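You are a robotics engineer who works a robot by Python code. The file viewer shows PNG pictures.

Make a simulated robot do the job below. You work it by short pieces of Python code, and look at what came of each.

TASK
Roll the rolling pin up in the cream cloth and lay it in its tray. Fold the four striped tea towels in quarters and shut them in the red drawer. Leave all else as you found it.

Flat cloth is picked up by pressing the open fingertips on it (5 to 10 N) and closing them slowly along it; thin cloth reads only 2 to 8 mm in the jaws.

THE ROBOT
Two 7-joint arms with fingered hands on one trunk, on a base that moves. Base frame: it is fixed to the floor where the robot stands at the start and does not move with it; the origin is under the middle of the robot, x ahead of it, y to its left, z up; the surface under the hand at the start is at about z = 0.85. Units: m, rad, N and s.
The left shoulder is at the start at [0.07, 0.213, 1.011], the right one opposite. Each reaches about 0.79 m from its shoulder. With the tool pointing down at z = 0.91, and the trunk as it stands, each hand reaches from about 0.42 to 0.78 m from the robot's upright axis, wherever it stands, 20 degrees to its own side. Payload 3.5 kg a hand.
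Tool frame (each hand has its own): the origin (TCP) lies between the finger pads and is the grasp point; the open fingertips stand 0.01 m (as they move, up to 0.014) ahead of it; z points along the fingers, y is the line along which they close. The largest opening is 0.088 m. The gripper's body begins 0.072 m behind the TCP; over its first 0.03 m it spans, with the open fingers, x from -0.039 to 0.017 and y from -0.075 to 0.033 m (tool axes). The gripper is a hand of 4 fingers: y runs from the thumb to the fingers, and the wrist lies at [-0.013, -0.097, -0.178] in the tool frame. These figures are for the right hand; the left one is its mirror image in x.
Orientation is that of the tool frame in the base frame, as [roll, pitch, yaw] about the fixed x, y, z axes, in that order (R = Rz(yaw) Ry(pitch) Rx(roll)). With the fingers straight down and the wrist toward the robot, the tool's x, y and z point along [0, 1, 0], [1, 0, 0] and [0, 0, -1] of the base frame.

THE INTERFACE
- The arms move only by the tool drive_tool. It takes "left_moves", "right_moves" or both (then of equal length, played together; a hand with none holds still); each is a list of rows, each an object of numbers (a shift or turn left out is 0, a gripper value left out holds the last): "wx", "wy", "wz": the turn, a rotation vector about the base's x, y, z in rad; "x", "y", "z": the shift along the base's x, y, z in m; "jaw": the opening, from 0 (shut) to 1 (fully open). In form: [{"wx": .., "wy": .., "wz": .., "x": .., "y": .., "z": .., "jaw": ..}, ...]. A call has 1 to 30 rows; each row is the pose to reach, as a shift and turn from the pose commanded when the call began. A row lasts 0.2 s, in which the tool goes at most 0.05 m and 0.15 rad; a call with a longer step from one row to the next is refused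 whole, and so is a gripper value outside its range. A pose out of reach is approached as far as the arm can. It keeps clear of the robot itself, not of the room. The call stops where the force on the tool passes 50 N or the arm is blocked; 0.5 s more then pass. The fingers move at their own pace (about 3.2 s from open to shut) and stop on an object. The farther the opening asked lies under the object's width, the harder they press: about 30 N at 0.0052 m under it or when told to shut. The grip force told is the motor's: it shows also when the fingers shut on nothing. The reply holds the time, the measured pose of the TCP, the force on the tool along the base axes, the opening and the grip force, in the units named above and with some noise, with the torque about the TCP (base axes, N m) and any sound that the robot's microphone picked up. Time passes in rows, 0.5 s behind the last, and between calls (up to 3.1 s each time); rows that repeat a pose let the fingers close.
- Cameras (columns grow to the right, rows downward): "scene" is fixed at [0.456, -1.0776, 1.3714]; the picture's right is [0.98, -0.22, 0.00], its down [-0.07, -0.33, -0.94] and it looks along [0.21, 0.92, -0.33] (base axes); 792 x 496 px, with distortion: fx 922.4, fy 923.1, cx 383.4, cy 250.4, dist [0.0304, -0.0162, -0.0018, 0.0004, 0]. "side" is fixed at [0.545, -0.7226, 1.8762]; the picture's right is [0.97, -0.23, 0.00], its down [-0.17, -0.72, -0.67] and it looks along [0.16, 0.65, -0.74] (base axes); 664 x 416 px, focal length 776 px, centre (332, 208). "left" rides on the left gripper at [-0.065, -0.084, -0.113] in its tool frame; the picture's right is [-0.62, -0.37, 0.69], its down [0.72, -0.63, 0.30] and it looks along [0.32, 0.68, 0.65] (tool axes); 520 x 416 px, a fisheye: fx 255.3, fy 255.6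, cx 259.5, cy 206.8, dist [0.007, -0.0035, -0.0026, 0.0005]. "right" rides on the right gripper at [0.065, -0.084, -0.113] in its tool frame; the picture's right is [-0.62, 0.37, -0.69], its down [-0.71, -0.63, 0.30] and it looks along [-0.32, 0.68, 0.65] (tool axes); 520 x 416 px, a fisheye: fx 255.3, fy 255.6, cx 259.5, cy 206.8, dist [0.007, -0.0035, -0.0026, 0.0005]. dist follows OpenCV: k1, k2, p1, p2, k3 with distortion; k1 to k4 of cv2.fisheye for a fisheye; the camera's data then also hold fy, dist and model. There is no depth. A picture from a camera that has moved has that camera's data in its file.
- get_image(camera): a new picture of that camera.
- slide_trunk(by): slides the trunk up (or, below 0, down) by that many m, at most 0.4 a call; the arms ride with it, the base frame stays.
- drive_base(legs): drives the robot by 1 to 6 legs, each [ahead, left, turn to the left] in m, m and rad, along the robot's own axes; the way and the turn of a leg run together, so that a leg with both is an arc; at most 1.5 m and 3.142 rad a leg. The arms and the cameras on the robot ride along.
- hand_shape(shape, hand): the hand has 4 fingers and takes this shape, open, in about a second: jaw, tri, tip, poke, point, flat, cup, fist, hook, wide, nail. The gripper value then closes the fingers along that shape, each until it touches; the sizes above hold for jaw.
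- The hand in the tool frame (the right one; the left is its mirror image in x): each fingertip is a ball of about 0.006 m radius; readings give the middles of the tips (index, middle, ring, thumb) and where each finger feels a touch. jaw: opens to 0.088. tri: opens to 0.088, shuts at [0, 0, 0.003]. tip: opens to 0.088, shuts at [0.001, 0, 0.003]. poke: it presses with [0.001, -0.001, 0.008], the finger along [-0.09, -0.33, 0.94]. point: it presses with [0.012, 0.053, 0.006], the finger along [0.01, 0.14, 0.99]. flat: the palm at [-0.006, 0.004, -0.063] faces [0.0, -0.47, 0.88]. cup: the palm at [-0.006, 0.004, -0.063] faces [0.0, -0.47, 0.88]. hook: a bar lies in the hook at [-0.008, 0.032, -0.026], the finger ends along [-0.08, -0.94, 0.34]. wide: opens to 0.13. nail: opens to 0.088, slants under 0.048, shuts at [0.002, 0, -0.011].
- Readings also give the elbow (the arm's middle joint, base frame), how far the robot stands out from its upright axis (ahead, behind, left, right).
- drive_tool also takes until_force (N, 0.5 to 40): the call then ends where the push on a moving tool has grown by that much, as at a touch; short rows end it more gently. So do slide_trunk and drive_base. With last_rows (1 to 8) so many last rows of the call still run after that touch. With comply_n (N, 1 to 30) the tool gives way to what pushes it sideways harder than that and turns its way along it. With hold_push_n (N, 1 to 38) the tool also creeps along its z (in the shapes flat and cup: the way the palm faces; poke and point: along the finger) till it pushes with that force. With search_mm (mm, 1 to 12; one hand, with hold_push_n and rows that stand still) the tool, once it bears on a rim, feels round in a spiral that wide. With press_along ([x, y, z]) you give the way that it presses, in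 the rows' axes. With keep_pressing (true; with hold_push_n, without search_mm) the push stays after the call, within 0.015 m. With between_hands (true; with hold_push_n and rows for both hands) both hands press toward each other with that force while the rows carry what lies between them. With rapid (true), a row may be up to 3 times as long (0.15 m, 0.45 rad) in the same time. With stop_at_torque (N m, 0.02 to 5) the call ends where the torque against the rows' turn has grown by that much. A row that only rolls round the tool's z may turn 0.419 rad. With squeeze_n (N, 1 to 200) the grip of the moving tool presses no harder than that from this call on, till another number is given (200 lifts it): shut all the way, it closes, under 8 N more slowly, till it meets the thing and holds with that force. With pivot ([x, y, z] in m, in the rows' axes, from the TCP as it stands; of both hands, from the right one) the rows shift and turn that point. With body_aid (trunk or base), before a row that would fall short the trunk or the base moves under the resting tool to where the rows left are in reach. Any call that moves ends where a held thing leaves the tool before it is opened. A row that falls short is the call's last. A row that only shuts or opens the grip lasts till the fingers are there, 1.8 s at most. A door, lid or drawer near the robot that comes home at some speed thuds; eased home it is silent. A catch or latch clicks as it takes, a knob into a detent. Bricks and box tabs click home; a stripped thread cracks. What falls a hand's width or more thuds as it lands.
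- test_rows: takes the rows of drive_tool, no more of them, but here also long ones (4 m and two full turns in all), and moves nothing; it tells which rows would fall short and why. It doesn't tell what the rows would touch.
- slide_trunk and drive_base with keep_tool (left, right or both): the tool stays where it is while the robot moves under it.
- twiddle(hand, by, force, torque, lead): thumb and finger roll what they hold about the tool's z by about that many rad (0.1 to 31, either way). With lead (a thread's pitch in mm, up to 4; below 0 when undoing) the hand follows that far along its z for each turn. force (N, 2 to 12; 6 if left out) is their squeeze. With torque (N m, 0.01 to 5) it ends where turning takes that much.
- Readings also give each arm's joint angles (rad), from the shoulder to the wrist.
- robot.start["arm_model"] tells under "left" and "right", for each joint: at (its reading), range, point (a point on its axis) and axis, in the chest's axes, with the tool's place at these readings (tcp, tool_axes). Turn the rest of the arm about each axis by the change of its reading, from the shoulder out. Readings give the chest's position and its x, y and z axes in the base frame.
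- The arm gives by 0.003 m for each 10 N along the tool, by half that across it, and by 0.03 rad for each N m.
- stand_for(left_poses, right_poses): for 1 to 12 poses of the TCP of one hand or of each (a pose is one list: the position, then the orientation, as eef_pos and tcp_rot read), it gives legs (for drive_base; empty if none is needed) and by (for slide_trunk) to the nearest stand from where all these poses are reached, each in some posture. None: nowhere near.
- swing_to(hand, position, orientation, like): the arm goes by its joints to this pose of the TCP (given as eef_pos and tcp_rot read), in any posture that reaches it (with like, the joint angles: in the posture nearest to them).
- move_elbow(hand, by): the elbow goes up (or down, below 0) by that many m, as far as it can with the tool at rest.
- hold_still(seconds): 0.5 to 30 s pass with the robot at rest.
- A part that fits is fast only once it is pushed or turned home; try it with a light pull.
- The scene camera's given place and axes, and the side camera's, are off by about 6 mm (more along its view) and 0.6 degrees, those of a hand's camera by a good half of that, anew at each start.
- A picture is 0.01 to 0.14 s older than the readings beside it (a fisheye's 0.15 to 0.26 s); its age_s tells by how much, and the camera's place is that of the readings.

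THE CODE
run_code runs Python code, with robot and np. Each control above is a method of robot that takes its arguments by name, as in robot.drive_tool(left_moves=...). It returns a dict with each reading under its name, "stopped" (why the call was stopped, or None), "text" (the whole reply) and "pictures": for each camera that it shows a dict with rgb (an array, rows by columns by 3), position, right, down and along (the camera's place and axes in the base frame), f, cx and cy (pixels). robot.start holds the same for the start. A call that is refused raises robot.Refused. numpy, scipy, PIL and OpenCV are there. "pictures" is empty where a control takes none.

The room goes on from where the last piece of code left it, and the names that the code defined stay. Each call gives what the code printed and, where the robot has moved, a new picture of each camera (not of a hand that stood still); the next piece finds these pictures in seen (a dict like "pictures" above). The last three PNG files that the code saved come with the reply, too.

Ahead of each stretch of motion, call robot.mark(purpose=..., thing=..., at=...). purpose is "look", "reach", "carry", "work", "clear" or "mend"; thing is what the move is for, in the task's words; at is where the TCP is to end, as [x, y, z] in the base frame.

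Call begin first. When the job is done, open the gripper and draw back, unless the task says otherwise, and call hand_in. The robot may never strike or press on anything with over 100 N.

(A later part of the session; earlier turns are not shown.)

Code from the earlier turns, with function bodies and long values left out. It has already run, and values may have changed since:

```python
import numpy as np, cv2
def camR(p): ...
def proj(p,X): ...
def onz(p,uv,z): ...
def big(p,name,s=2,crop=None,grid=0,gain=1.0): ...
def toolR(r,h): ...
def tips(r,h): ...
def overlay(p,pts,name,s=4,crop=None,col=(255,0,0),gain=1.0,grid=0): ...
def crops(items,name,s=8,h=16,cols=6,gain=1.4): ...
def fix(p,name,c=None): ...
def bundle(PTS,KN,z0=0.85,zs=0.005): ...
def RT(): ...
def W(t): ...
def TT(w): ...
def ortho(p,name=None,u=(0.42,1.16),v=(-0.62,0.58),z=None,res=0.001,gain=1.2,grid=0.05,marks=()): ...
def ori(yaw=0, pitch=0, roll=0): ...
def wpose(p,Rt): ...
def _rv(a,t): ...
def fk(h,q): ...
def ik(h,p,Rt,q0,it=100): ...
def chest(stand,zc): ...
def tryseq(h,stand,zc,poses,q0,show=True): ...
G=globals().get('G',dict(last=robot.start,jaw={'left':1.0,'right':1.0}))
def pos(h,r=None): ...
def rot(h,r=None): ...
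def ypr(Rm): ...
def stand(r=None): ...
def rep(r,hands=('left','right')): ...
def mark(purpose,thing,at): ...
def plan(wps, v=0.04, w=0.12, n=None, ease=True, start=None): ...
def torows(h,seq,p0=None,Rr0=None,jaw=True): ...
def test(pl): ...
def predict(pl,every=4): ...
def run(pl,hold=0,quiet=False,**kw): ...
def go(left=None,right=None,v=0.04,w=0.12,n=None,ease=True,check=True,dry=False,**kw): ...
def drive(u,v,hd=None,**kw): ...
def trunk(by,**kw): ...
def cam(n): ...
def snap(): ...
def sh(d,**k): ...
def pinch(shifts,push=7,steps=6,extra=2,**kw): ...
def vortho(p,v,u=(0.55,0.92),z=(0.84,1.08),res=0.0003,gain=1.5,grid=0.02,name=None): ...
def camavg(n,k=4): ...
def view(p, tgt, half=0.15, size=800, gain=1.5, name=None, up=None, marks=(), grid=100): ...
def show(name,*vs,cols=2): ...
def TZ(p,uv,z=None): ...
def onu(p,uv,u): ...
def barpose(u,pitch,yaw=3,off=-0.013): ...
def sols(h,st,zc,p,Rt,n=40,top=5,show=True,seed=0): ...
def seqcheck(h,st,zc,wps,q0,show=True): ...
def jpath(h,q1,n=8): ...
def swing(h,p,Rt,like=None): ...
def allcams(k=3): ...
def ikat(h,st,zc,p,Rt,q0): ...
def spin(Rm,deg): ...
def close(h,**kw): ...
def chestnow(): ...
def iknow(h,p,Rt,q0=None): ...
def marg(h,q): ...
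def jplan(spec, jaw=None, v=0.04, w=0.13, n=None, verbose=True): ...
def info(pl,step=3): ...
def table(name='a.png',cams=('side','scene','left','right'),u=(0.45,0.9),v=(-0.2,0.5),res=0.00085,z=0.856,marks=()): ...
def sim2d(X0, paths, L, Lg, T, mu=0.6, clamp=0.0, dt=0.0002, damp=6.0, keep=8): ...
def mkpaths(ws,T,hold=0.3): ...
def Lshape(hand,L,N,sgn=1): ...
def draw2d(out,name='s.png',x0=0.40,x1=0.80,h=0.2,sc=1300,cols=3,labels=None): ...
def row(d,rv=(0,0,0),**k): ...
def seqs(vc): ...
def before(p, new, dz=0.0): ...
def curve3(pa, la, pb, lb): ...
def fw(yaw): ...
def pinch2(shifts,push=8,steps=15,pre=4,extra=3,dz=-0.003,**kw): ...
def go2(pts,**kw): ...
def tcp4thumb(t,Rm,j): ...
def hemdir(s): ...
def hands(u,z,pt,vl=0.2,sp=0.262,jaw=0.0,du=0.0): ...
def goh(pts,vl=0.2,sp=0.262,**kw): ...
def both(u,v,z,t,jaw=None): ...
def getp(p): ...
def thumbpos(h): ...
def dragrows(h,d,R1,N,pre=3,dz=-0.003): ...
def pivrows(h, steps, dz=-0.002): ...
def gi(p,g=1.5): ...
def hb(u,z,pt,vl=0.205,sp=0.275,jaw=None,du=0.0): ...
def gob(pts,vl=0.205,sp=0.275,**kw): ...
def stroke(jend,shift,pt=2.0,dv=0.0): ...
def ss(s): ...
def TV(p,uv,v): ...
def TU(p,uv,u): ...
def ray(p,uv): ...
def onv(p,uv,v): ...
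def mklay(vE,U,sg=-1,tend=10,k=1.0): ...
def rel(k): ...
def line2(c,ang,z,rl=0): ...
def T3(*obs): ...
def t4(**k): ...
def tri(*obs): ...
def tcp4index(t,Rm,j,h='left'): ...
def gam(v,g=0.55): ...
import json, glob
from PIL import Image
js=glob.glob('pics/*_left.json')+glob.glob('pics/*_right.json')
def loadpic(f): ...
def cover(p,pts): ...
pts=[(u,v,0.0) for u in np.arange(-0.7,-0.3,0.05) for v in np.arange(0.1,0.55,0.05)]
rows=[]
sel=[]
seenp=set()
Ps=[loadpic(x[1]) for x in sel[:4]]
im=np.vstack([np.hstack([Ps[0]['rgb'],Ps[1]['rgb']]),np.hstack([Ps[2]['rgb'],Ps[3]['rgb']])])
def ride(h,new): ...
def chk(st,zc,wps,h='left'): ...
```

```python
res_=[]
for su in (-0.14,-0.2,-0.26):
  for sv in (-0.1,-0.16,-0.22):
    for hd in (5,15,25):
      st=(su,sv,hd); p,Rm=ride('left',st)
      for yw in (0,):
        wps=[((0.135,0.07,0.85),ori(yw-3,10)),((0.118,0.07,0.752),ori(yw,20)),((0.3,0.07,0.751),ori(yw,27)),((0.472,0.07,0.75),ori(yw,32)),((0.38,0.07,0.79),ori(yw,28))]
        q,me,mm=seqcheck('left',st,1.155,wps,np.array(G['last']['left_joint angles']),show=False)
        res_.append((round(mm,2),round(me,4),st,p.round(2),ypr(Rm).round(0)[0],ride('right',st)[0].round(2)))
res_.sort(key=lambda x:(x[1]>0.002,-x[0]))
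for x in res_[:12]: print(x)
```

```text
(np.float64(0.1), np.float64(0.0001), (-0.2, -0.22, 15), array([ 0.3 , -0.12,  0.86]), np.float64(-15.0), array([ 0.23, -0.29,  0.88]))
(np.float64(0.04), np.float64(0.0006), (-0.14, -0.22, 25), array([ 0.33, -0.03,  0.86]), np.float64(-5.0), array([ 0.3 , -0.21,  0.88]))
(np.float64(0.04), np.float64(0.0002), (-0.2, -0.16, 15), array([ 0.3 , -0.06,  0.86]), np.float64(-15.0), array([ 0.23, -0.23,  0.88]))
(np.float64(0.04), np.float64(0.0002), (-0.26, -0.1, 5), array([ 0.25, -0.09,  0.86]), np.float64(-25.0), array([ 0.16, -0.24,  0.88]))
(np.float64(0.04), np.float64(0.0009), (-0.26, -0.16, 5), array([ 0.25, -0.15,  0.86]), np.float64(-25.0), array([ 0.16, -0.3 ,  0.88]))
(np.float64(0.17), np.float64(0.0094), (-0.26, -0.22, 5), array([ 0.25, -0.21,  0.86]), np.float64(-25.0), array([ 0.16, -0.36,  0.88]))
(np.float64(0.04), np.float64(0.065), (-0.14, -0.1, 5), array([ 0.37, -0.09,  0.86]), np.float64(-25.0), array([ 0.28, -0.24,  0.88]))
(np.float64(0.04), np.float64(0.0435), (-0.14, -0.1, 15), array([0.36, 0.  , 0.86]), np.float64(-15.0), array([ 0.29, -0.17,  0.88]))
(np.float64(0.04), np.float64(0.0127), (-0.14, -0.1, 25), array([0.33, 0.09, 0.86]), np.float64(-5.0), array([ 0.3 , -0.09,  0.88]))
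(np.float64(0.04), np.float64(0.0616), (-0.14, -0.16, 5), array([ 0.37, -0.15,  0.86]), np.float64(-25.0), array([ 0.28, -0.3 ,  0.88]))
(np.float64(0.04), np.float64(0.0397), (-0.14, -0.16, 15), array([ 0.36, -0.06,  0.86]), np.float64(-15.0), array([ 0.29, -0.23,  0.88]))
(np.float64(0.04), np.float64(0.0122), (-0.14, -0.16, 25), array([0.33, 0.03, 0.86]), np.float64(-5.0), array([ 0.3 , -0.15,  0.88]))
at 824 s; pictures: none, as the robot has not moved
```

```python
for st in [(-0.2,-0.18,18),(-0.2,-0.2,20),(-0.21,-0.16,15),(-0.19,-0.18,22),(-0.22,-0.18,18)]:
    p,Rm=ride('left',st); print(p.round(2),ride('right',st)[0].round(2))
    for wps in ([(p,Rm),((0.135,0.07,0.855),ori(0,10)),((0.118,0.08,0.752),ori(0,20))],[(p,Rm),((0.135,0.07,0.855),ori(0,10)),((0.118,0.08,0.752),ori(0,20)),((0.3,0.08,0.751),ori(0,27)),((0.472,0.08,0.75),ori(0,32))]):
        chk(st,1.155,wps)
```

```text
[ 0.29 -0.05  0.86] [ 0.24 -0.22  0.88]
   left (-0.2, -0.18, 18) 1.155 err 0.0002 margin 0.07 (j4) elbow max v 0.28 end q [ 1.29  0.62  0.32  2.13 -1.36  0.9  -2.12] [-0.03  0.27  1.06]
   left (-0.2, -0.18, 18) 1.155 err 0.0002 margin 0.07 (j5) elbow max v 0.27 end q [ 1.14 -0.01  0.8   0.44 -0.23  0.25 -1.  ] [0.05 0.1  1.01]
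[ 0.29 -0.06  0.86] [ 0.24 -0.23  0.88]
   left (-0.2, -0.2, 20) 1.155 err 0.0002 margin 0.11 (j4) elbow max v 0.27 end q [ 1.37  0.62  0.27  2.1  -1.24  0.86 -1.98] [-0.05  0.26  1.08]
   left (-0.2, -0.2, 20) 1.155 err 0.0045 margin 0.12 (j4) elbow max v 0.26 end q [ 1.07 -0.12  0.6   0.16 -0.23  0.12 -0.79] [0.04 0.07 1.  ]
[ 0.29 -0.06  0.86] [ 0.22 -0.23  0.88]
   left (-0.21, -0.16, 15) 1.155 err 0.0002 margin 0.04 (j5) elbow max v 0.28 end q [ 1.19  0.65  0.43  2.14 -1.43  0.93 -2.25] [-0.04  0.28  1.04]
   left (-0.21, -0.16, 15) 1.155 err 0.0002 margin 0.04 (j5) elbow max v 0.28 end q [ 1.14  0.05  0.93  0.51 -0.22  0.3  -1.12] [0.05 0.12 1.02]
[ 0.29 -0.02  0.86] [ 0.25 -0.19  0.88]
   left (-0.19, -0.18, 22) 1.155 err 0.0002 margin 0.09 (j4) elbow max v 0.28 end q [ 1.32  0.53  0.29  2.11 -1.33  0.91 -2.07] [-0.03  0.27  1.07]
   left (-0.19, -0.18, 22) 1.155 err 0.0004 margin 0.09 (j4) elbow max v 0.27 end q [ 1.06 -0.16  0.74  0.19 -0.22  0.14 -0.95] [0.04 0.07 1.  ]
[ 0.27 -0.05  0.86] [ 0.22 -0.22  0.88]
   left (-0.22, -0.18, 18) 1.155 err 0.0002 margin 0.12 (j5) elbow max v 0.25 end q [ 1.41  0.46  0.18  2.08 -1.34  0.99 -1.89] [-0.01  0.24  1.08]
   left (-0.22, -0.18, 18) 1.155 err 0.0172 margin 0.05 (j4) elbow max v 0.24 end q [ 1.06 -0.16  0.26  0.09 -0.16  0.16 -0.42] [0.05 0.09 1.03]
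at 824 s; pictures: none, as the robot has not moved
```

```python
new=(-0.185,-0.17,17.0)
p,Rm=ride('left',new); print(p.round(3))
Wd=[((0.19,0.045,0.853),ori(-3,0),0.0),((0.125,0.075,0.84),ori(0,5),0.0),((0.108,0.08,0.79),ori(0,13),0.0),((0.110,0.08,0.7465),ori(0,15),0.0)]
chk(new,1.155,[(p,Rm)]+[w[:2] for w in Wd]+[((0.3,0.08,0.7465),ori(0,24)),((0.47,0.08,0.7465),ori(0,28))])
mark('reach','red drawer',(0.11,0.08,0.7465))
r=drive(*new)
_=go(left=Wd+[((0.3,0.08,0.7465),ori(0,24),0.0),((0.472,0.08,0.7465),ori(0,28),0.0)],dry=True)
A=allcams(3)
bar=[(0.152,v,0.7665) for v in (0.14,0.07,0.002)]
show('a.png',*[view(A[n],(0.17,0.07,0.77),half=0.16,size=700,gain=1.8,marks=bar) for n in ('scene','side','left','right')])
```

```text
[ 0.308 -0.052  0.86 ]
   left (-0.185, -0.17, 17.0) 1.155 err 0.0017 margin 0.04 (j4) elbow max v 0.30 end q [ 1.22  0.12  0.91  0.74 -0.16  0.36 -1.12] [0.07 0.15 1.04]
t=826.5 stopped: None | stand [-0.185 -0.175 16.986] zc 1.155
   left [ 0.3068 -0.0525  0.8599] ypr [-12.9   3.3  -0.3] w 0.0403 g 0.0 F [ 0.4 -1.1  0.1] elb [0.08 0.09 1.28] q [ 2.1  -0.09  0.56  1.81  0.25  0.37 -0.3 ]
   right [ 0.2517 -0.2234  0.8819] ypr [40.6 -0.   0.1] w 0.0317 g 0.0 F [-0.9  0.6 -0.4] elb [ 0.18 -0.44  1.32] q [ 2.38  0.56  0.2   2.42  0.1   0.55 -0.77]
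19 rows ['every row is in reach']
  predict left max err 0.0007 elbow max v 0.298 end [0.08 0.15 1.04] q [ 1.22  0.12  0.91  0.75 -0.17  0.37 -1.13]
at 827 s; pictures: scene, right, left, side, a.png
```

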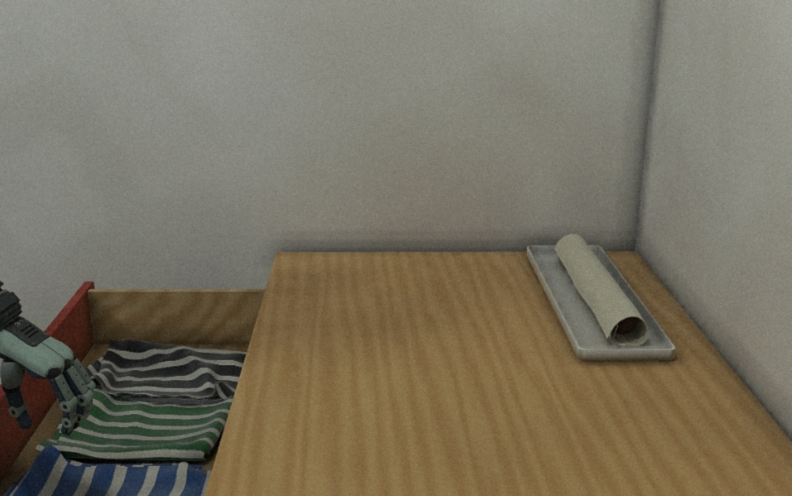

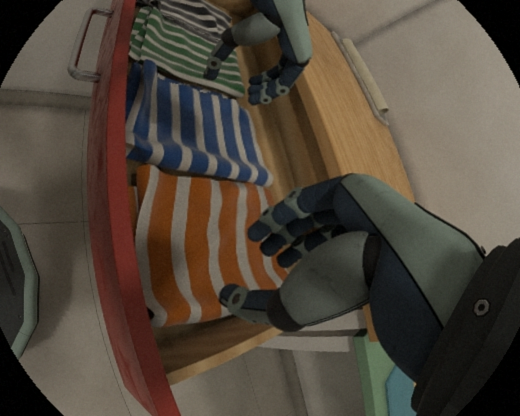

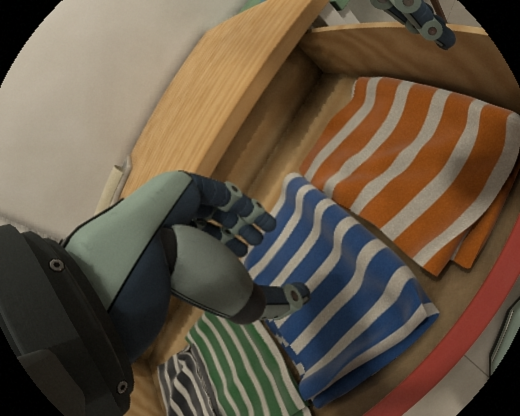

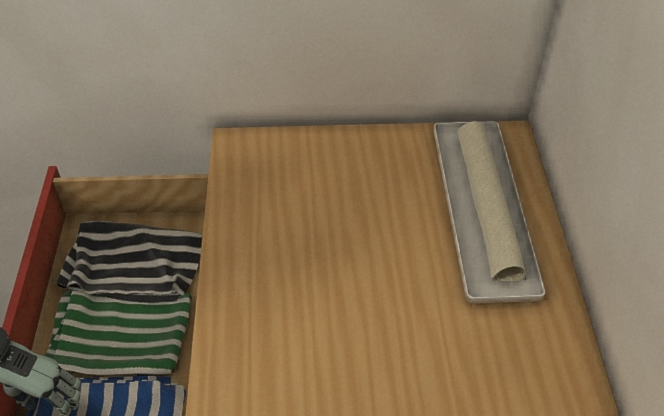

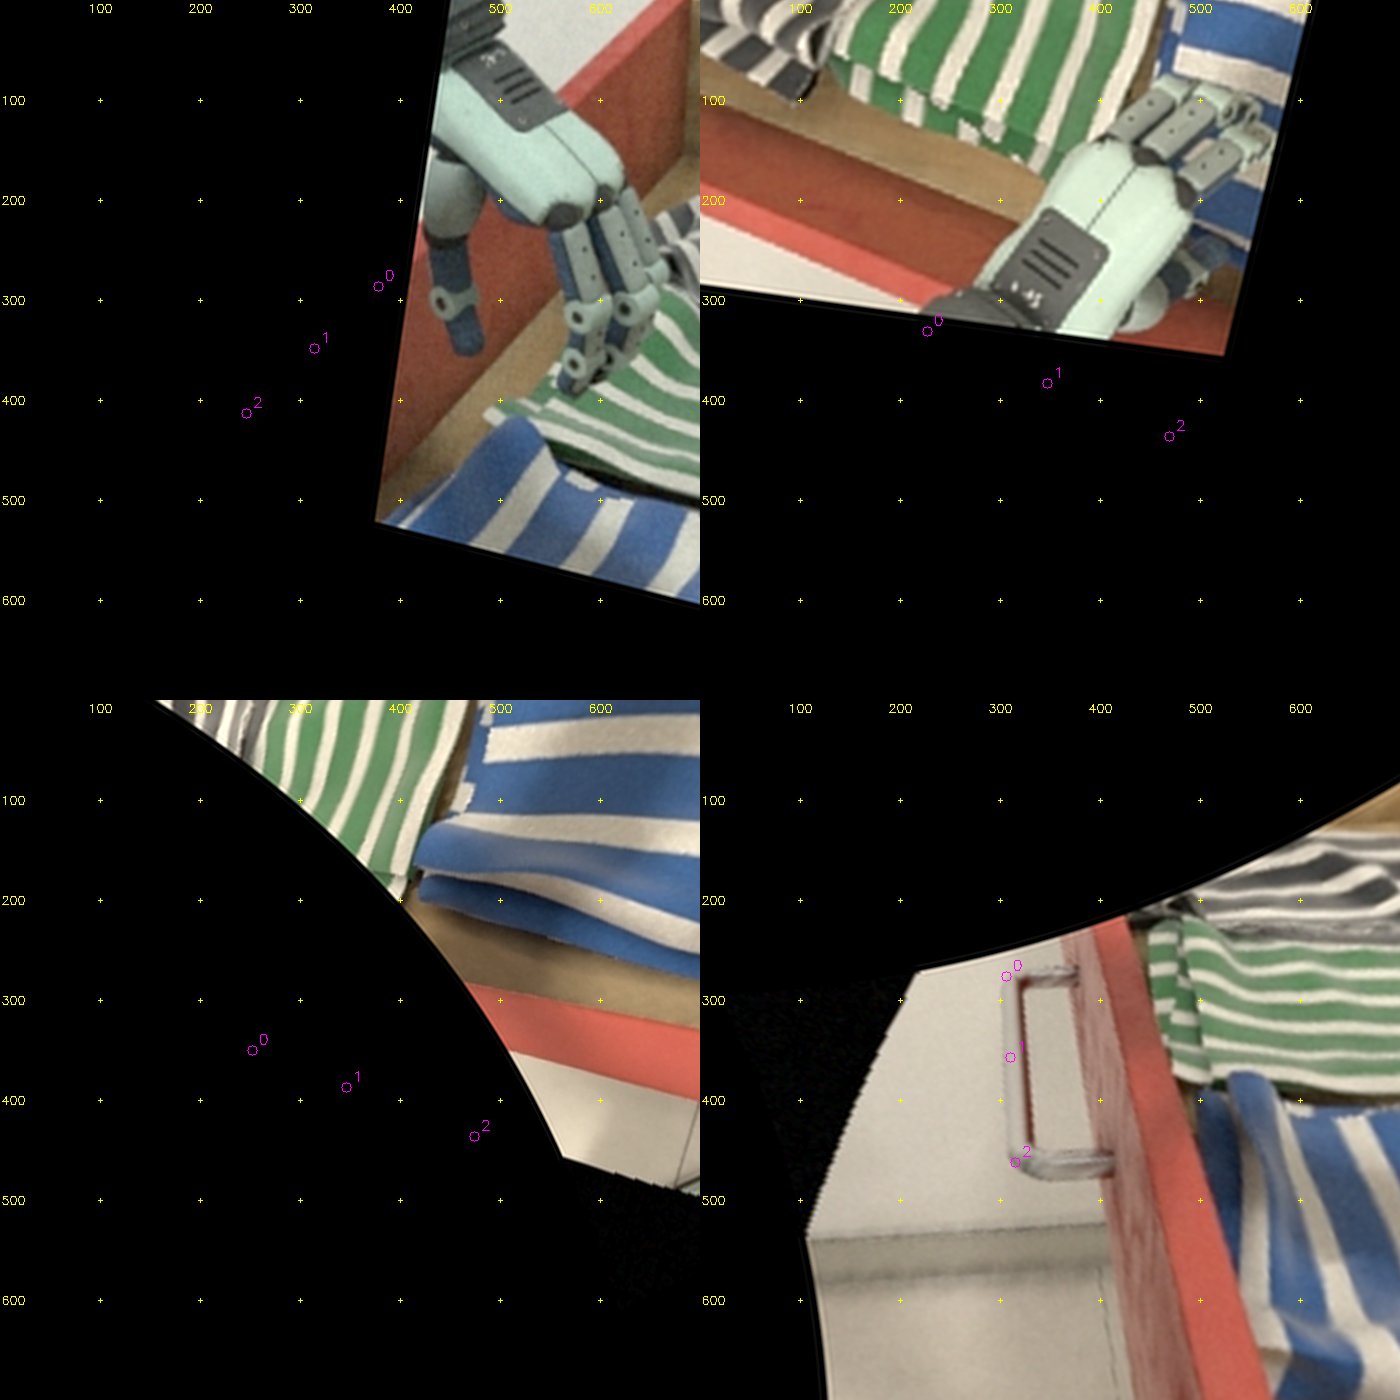

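```python
A=allcams(4)
show('a.png',*[ortho(A[n],None,u=(0.18,0.56),v=(-0.32,0.12),res=0.0006,z=0.74,gain=1.8) for n in ('left','right')])
V={n:view(A[n],(0.25,-0.13,0.74),half=0.07,size=700,gain=2.0) for n in ('left','right')}
show('b.png',*V.values())
```

```text
at 827 s; pictures: a.png, b.png
```

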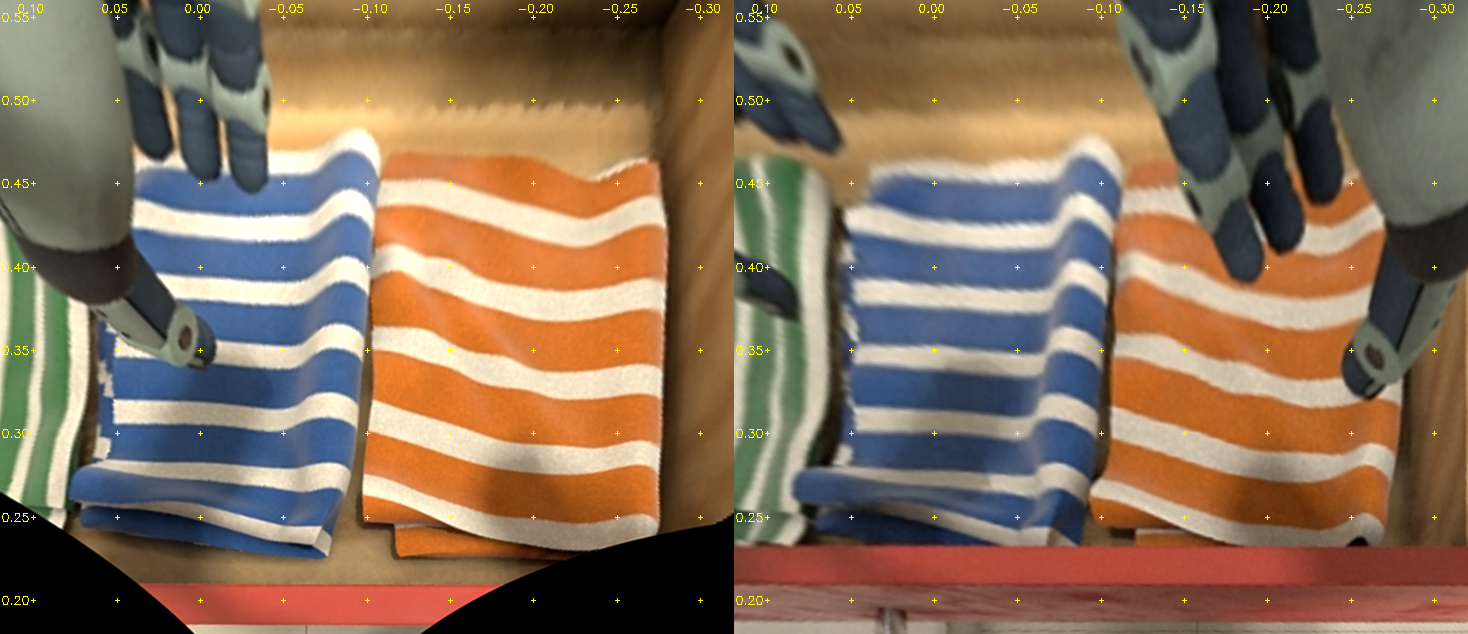

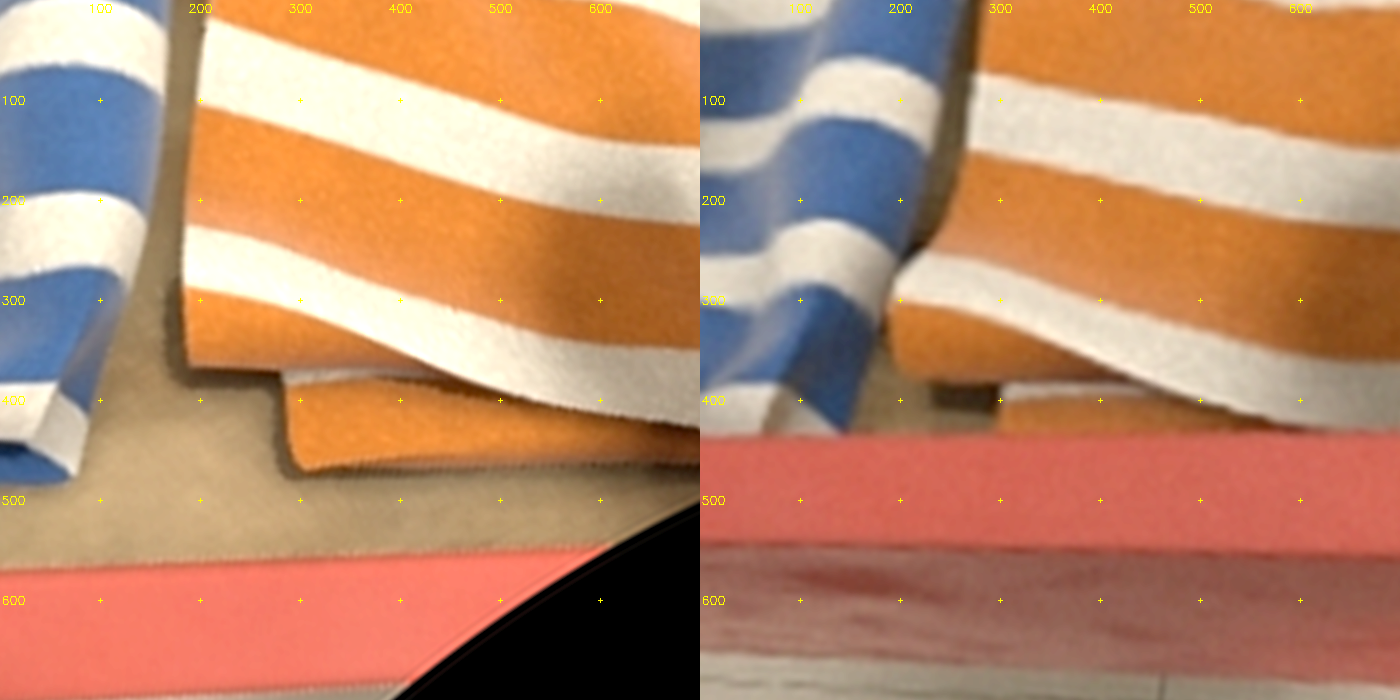

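```python
mark('reach','red drawer',(0.112,0.08,0.7465))
Wd=[((0.19,0.045,0.856),ori(-3,0),0.2),((0.125,0.075,0.84),ori(0,5),0.08),((0.108,0.08,0.79),ori(0,13),0.0),((0.112,0.08,0.7465),ori(0,15),0.0)]
r=go(left=Wd,v=[0.035,0.03,0.025,0.018])
A=allcams(2)
show('a.png',*[view(A[n],(0.14,0.08,0.77),half=0.08,size=700,gain=1.8,marks=bar) for n in ('left','right')])
```

```text
t=830.2 stopped: None | stand [-0.185 -0.175 16.986] zc 1.155
   * left joints allow a turn about the tool's z of : [2.967, -0.175]
   left [0.1114 0.0811 0.7465] ypr [ 0.1 15.2 -0.1] w 0.0 g 2.9 F [ 0.2 -0.6  0.7] elb [-0.05  0.3   1.05] q [ 1.18  0.76  0.48  2.21 -1.26  0.9  -2.24]
at 830 s; pictures: scene, left, side, a.png
```

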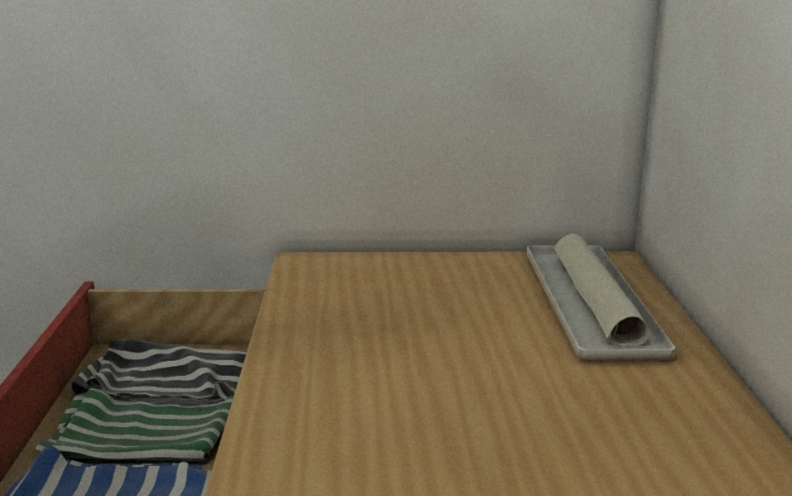

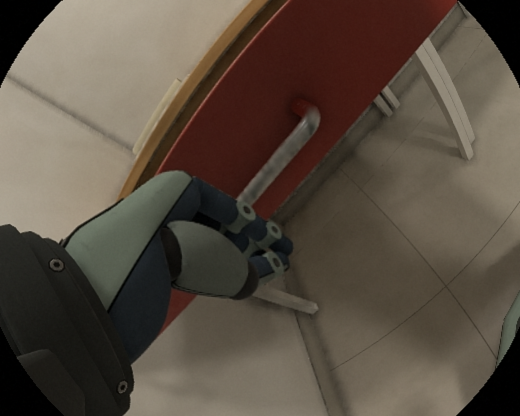

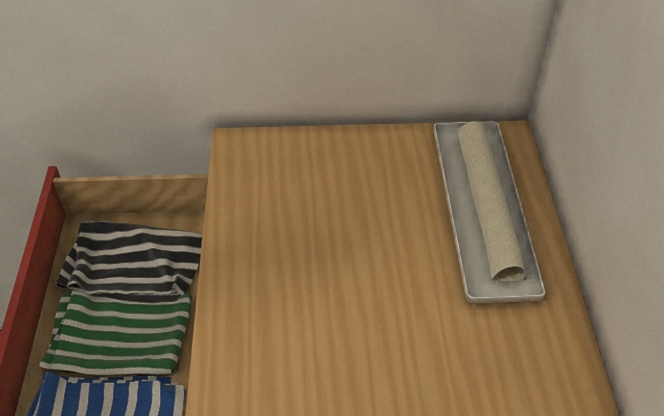

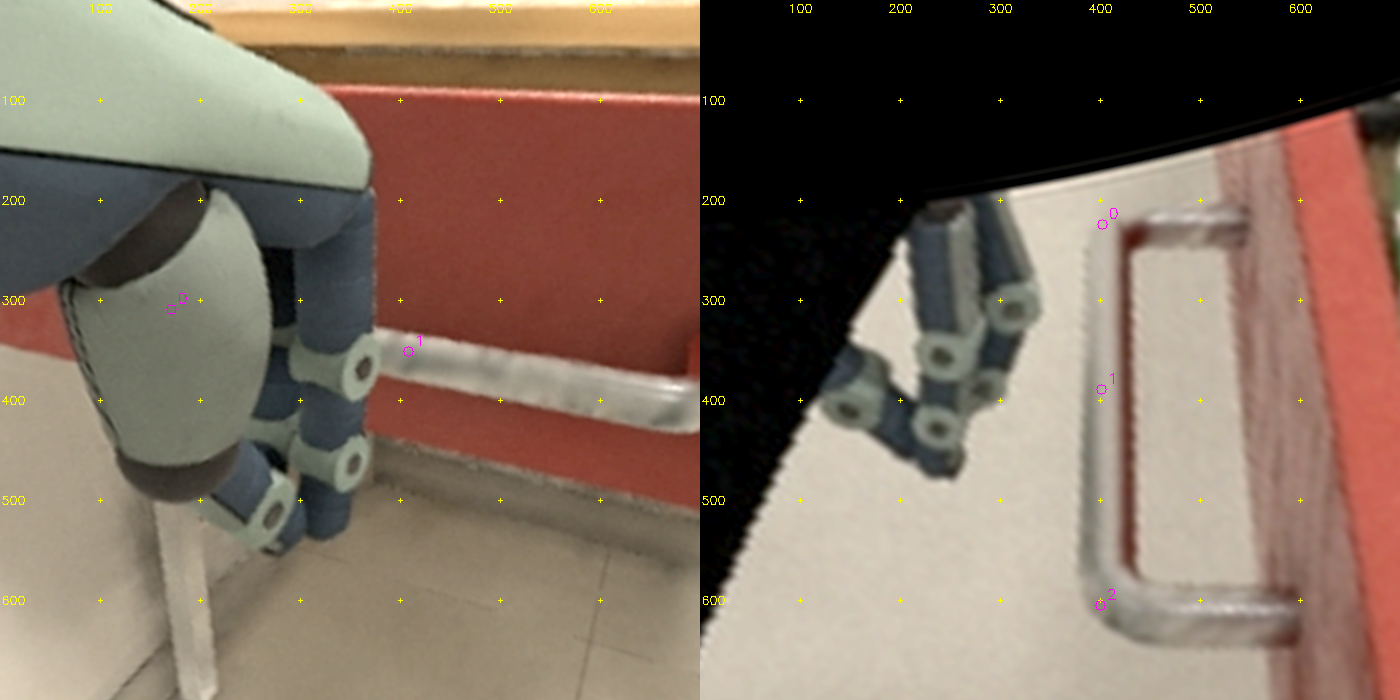

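```python
mark('work','red drawer',(0.468,0.08,0.7465))
Wp=[((0.132,0.08,0.7465),ori(0,16),None),((0.18,0.08,0.7465),ori(0,19),None),((0.38,0.08,0.7465),ori(0,26),None),((0.435,0.08,0.7465),ori(0,28),None)]
r=go(left=Wp,v=[0.006,0.014,0.024,0.014])
print(r['text'][-600:])
```

```text
t=834.9 stopped: None | stand [-0.185 -0.175 16.986] zc 1.155
   * left_touch : [None, [0.0111, 0.0247, -0.0132], None, None]
   * left joints allow a turn about the tool's z of : [1.222, -1.571]
   left [0.4327 0.0778 0.7468] ypr [-0.2 27.8  0.3] w 0.0 g 2.8 F [-8.2 -1.9  3.2] elb [0.06 0.19 1.05] q [ 1.25  0.28  0.95  1.07 -0.23  0.53 -1.25]
17
right_grip_force: 0.0
right_shape: jaw
right_fingertips: [[0.0047, 0.0218, 0.0026], [-0.0088, 0.0208, 0.003], [-0.0229, 0.0221, 0.001], [0.0008, -0.0226, 0.0033]]
right_joint angles: [2.375, 0.555, 0.197, 2.417, 0.099, 0.55, -0.77]
right_elbow: [0.085, -0.4669, 1.3182]
left joints allow a turn about the tool's z of: [1.222, -1.571]
trunk travel left (down, up): [-0.719, 0.121]
robot x, y, heading: [-0.2162, -0.1338, 0.094]
stands out: [0.68, 0.26, 0.35, 0.44]
chest position: [-0.2139, -0.1311, 1.1553]
chest axes: [[0.9952, 0.0983, -0.0016], [-0.0983, 0.9952, 0.0003], [0.0016, -0.0001, 1.0]]
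at 835 s; pictures: scene, left, side
```

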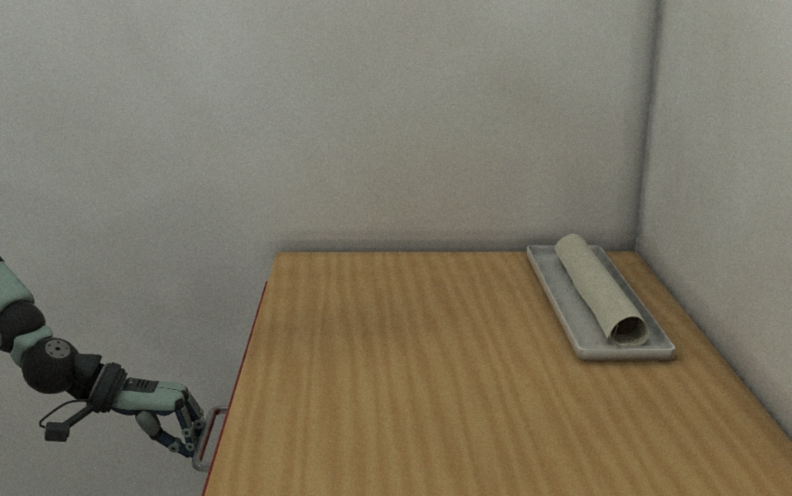

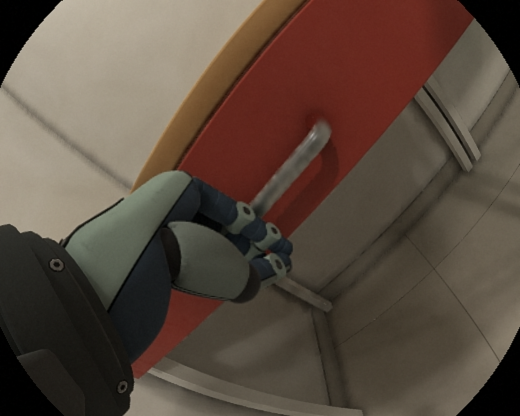

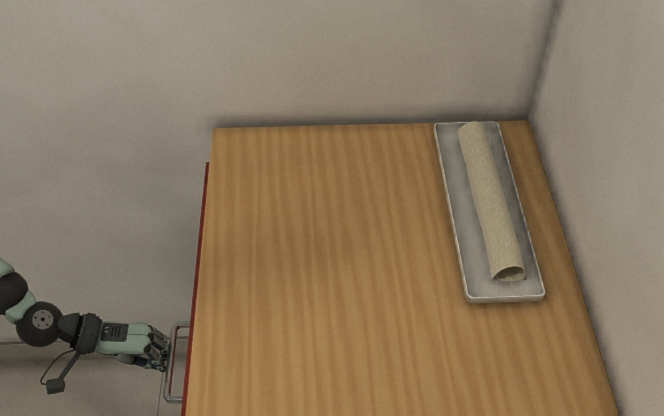

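```python
p=pos('left'); Rm=rot('left')
mark('work','red drawer',(0.468,0.078,0.7468))
r=go(left=[(p+np.array([0.048,0,0]),Rm,None)],n=14,ease=False,until_force=9)
print([l for l in r['text'].split('\n') if 'sound' in l or 'heard' in l or 'click' in l or 'thud' in l])
A=allcams(3)
bar=[(0.489,v,0.7665) for v in (0.14,0.07,0.002)]+[(0.491,0.002,0.7655)]
show('a.png',*[view(A[n],(0.49,0.05,0.78),half=0.1,size=700,gain=1.8,marks=bar) for n in ('scene','side','left','right')])
```

```text
t=838.0 stopped: stopped in row 13 (left hand): the force on the tool changed by as much as was asked; the commanded pose now lies on the row's line, as far along as the tool got | stand [-0.185 -0.175 16.986] zc 1.155
   * left_touch : [None, [0.0109, 0.0245, -0.0148], None, None]
   * left joints allow a turn about the tool's z of : [0.698, -1.047]
   * heard : thud
   * stopped in row 13 (left hand) : the force on the tool changed by as much as was asked; the commanded pose now lies on the row's line, as far along as the tool got
   left [0.4699 0.0783 0.748 ] ypr [-0.1 28.5  0.4] w 0.0 g 3.1 F [-8.8 -1.3  2.7] elb [0.07 0.15 1.04] q [ 1.21  0.15  0.96  0.79 -0.18  0.39 -1.19]
['heard: thud']
at 838 s; pictures: scene, left, side, a.png
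```

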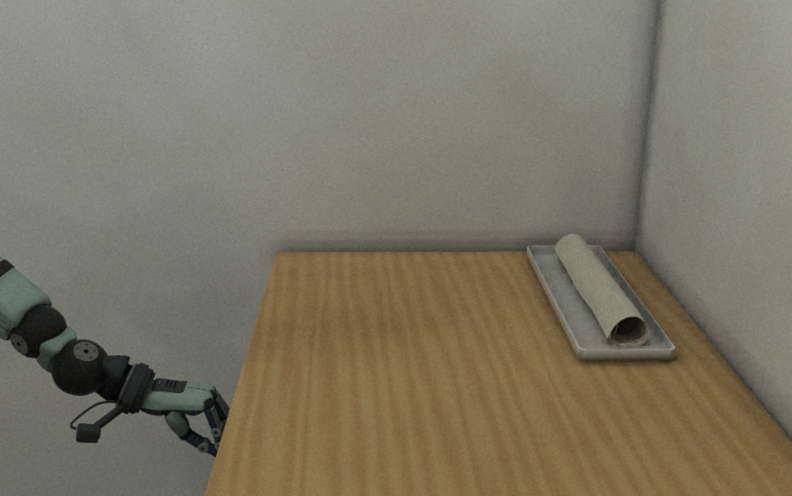

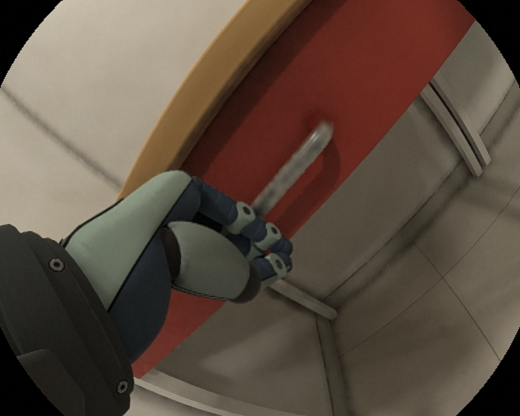

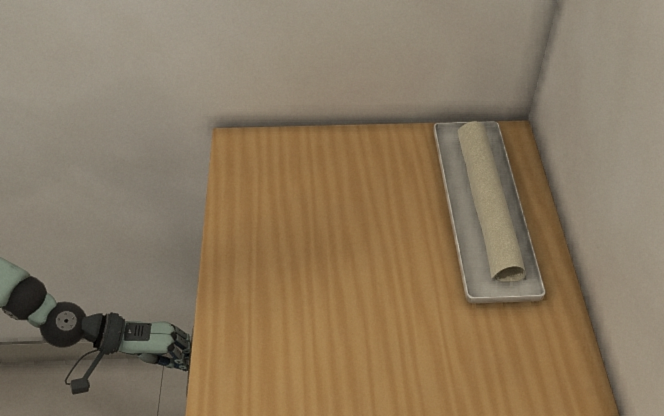

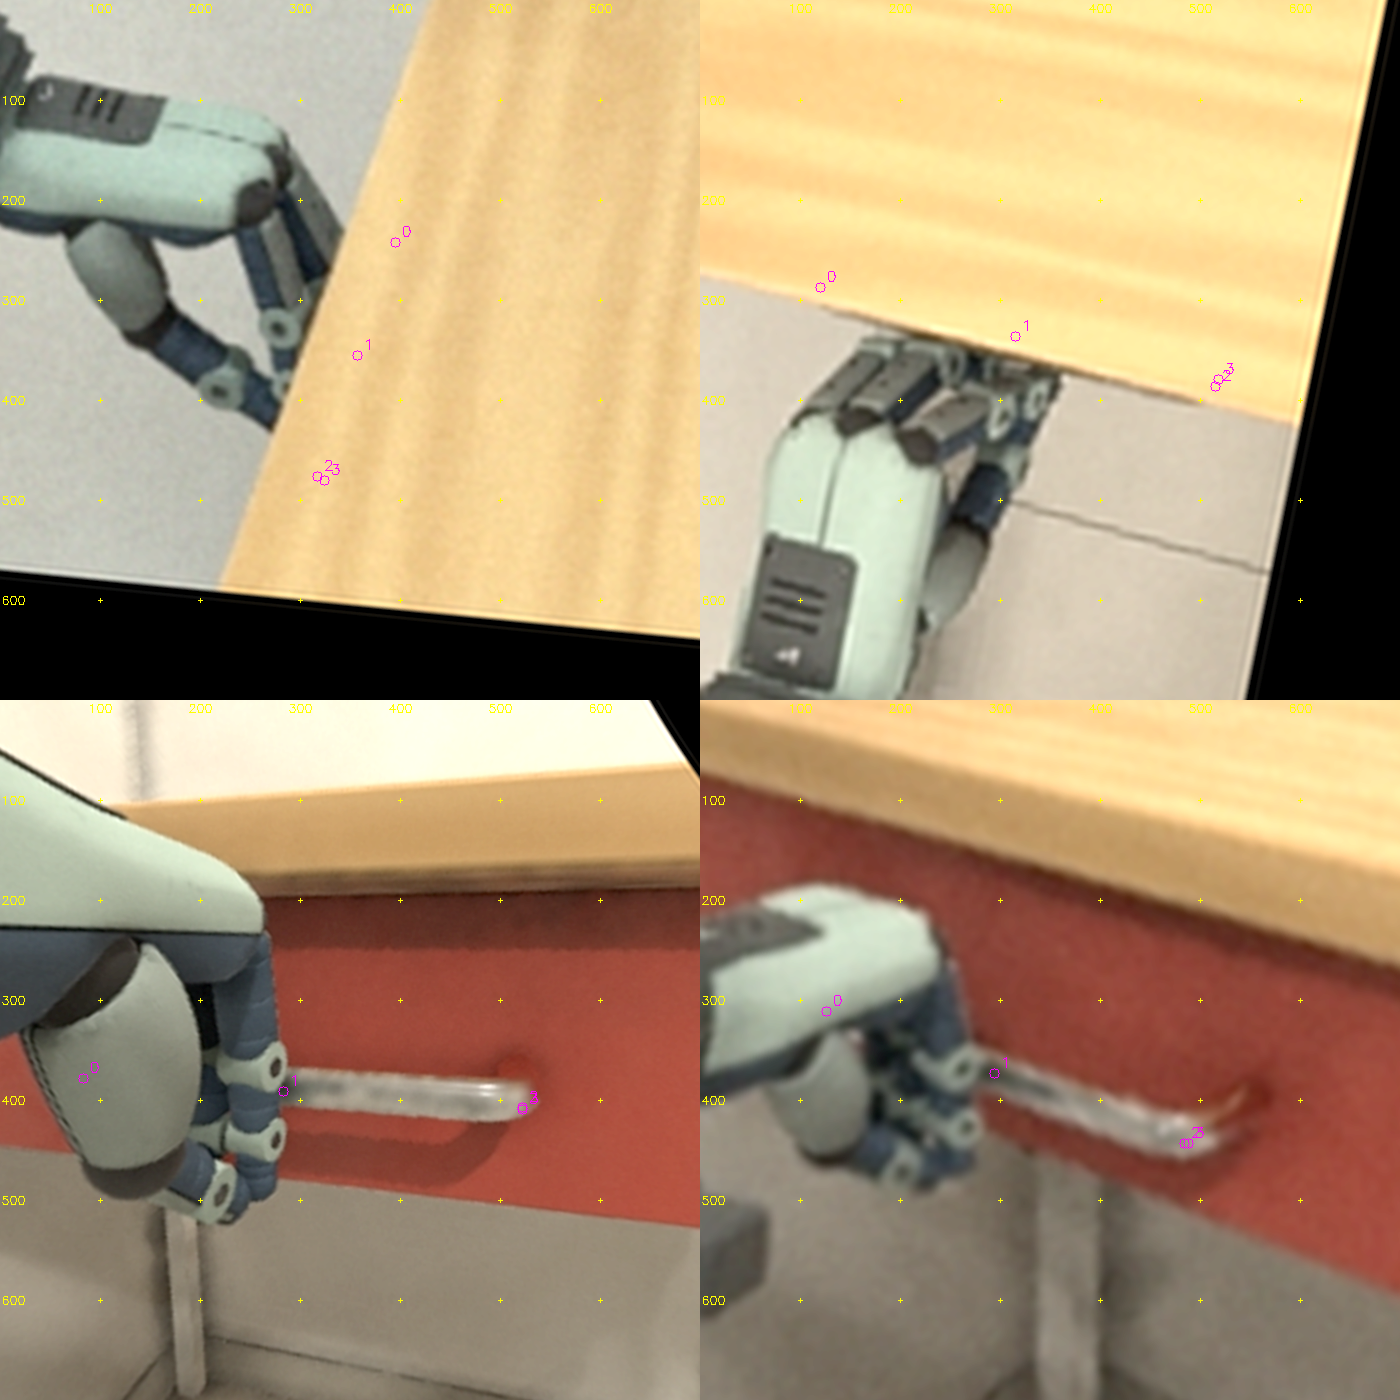

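```python
mark('clear','red drawer',(0.31,0.09,0.83))
pr=pos('right'); Rr_=rot('right')
r=go(left=[((0.42,0.079,0.753),ori(0,27),0.0),((0.36,0.085,0.79),ori(0,20),0.5),((0.31,0.09,0.83),ori(0,12),1.0)],right=[(pr,Rr_,0.5),(pr,Rr_,0.8),(pr,Rr_,1.0)],v=[0.016,0.014,0.011],hold=2)
A=allcams(4)
bar=[(0.491,v,0.7655) for v in (0.14,0.07,0.002)]+[(0.525,-0.3,0.70),(0.525,-0.3,0.80)]
show('a.png',*[view(A[n],(0.5,0.03,0.78),half=0.25,size=700,gain=1.8,marks=bar) for n in ('left','right')],*[view(A[n],(1.0,0.31,0.88),half=0.22,size=700,gain=1.6) for n in ('scene','side')])
```

```text
t=842.1 stopped: None | stand [-0.185 -0.175 16.986] zc 1.156
   * left_mean force : [0.05, -0.85, 0.27]
   * right_mean force : [-0.67, 0.55, -0.25]
   * left joints allow a turn about the tool's z of : [3.491, -2.094]
   * right joints allow a turn about the tool's z of : [0.175, -2.967]
   left [0.3116 0.091  0.8283] ypr [ 0.  11.1 -0.1] w 0.0792 g 0.1 F [ 0.2 -0.8  0.4] elb [0.01 0.28 1.15] q [ 1.61  0.64  1.04  1.83  0.39  0.68 -0.99]
   right [ 0.251  -0.2228  0.8822] ypr [40.7 -0.   0.1] w 0.0809 g 0.0 F [-0.7  0.4 -0.2] elb [ 0.18 -0.44  1.32] q [ 2.37  0.56  0.2   2.42  0.1   0.56 -0.77]
at 849 s; pictures: scene, right, left, side, a.png
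```

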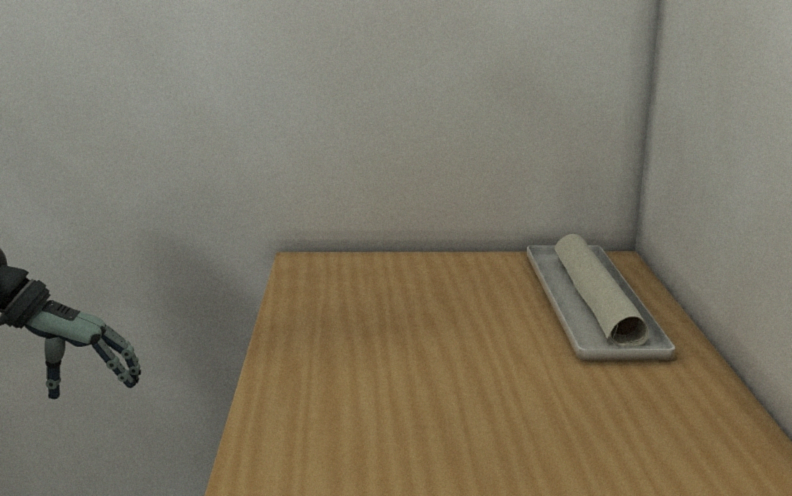

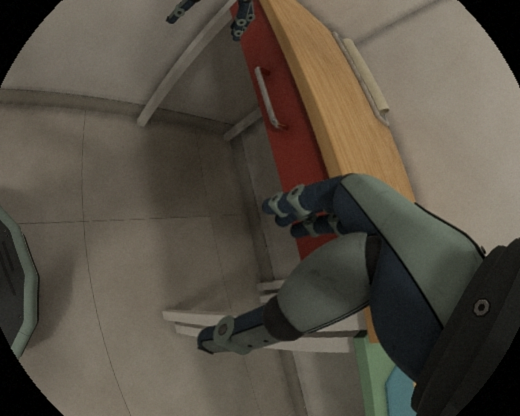

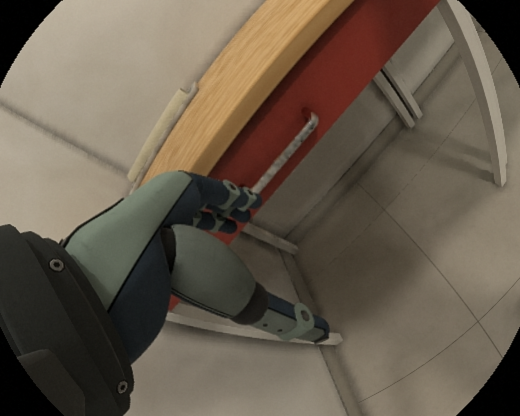

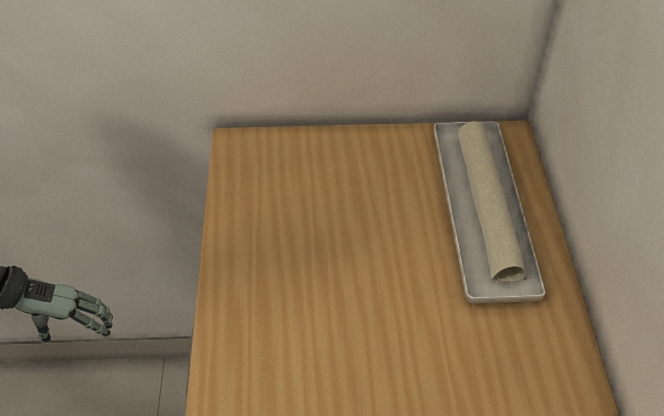

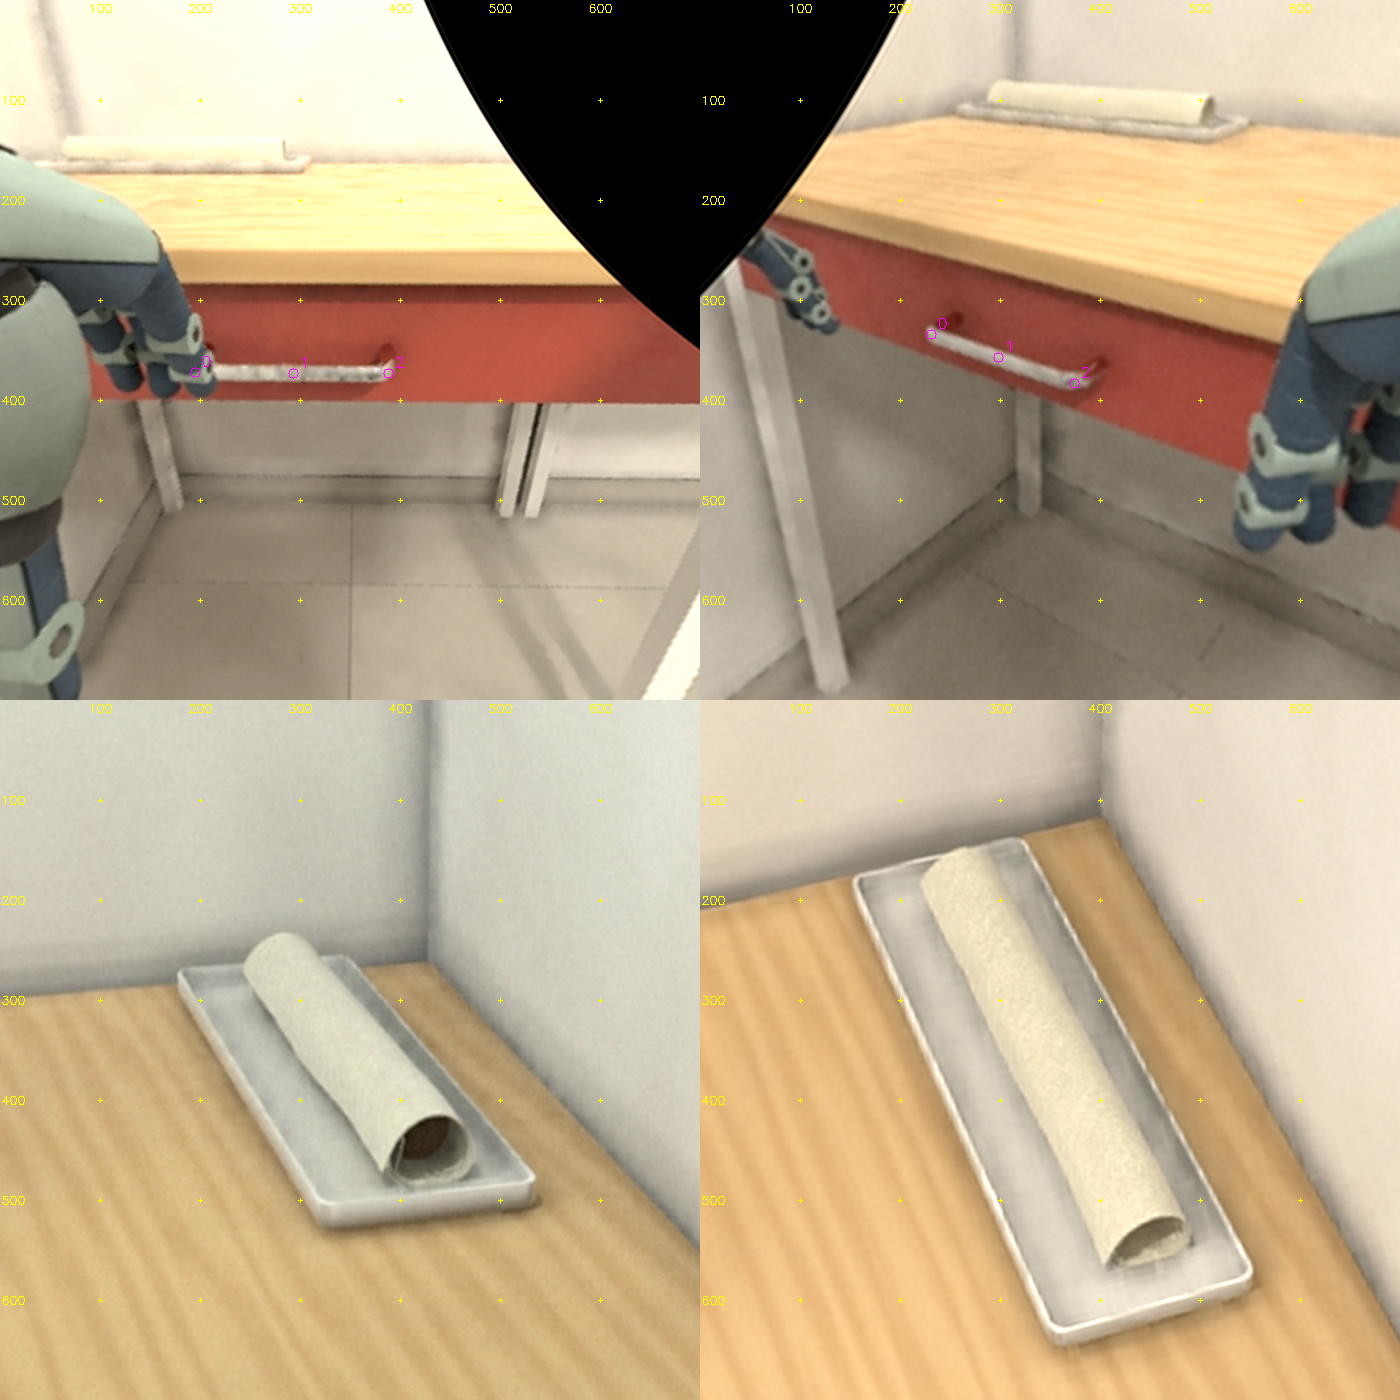

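```python
s0=robot.start['pictures']
a=np.hstack([s0['side']['rgb'],np.array(A['side']['rgb']).astype(np.uint8)])
b=np.hstack([s0['scene']['rgb'],np.array(A['scene']['rgb']).astype(np.uint8)])
b=np.array(Image.fromarray(b).resize((a.shape[1],int(b.shape[0]*a.shape[1]/b.shape[1]))))
Image.fromarray(np.clip(np.vstack([a,b])*1.3,0,255).astype(np.uint8)).save('a.png')
```

```text
at 849 s; pictures: a.png
```

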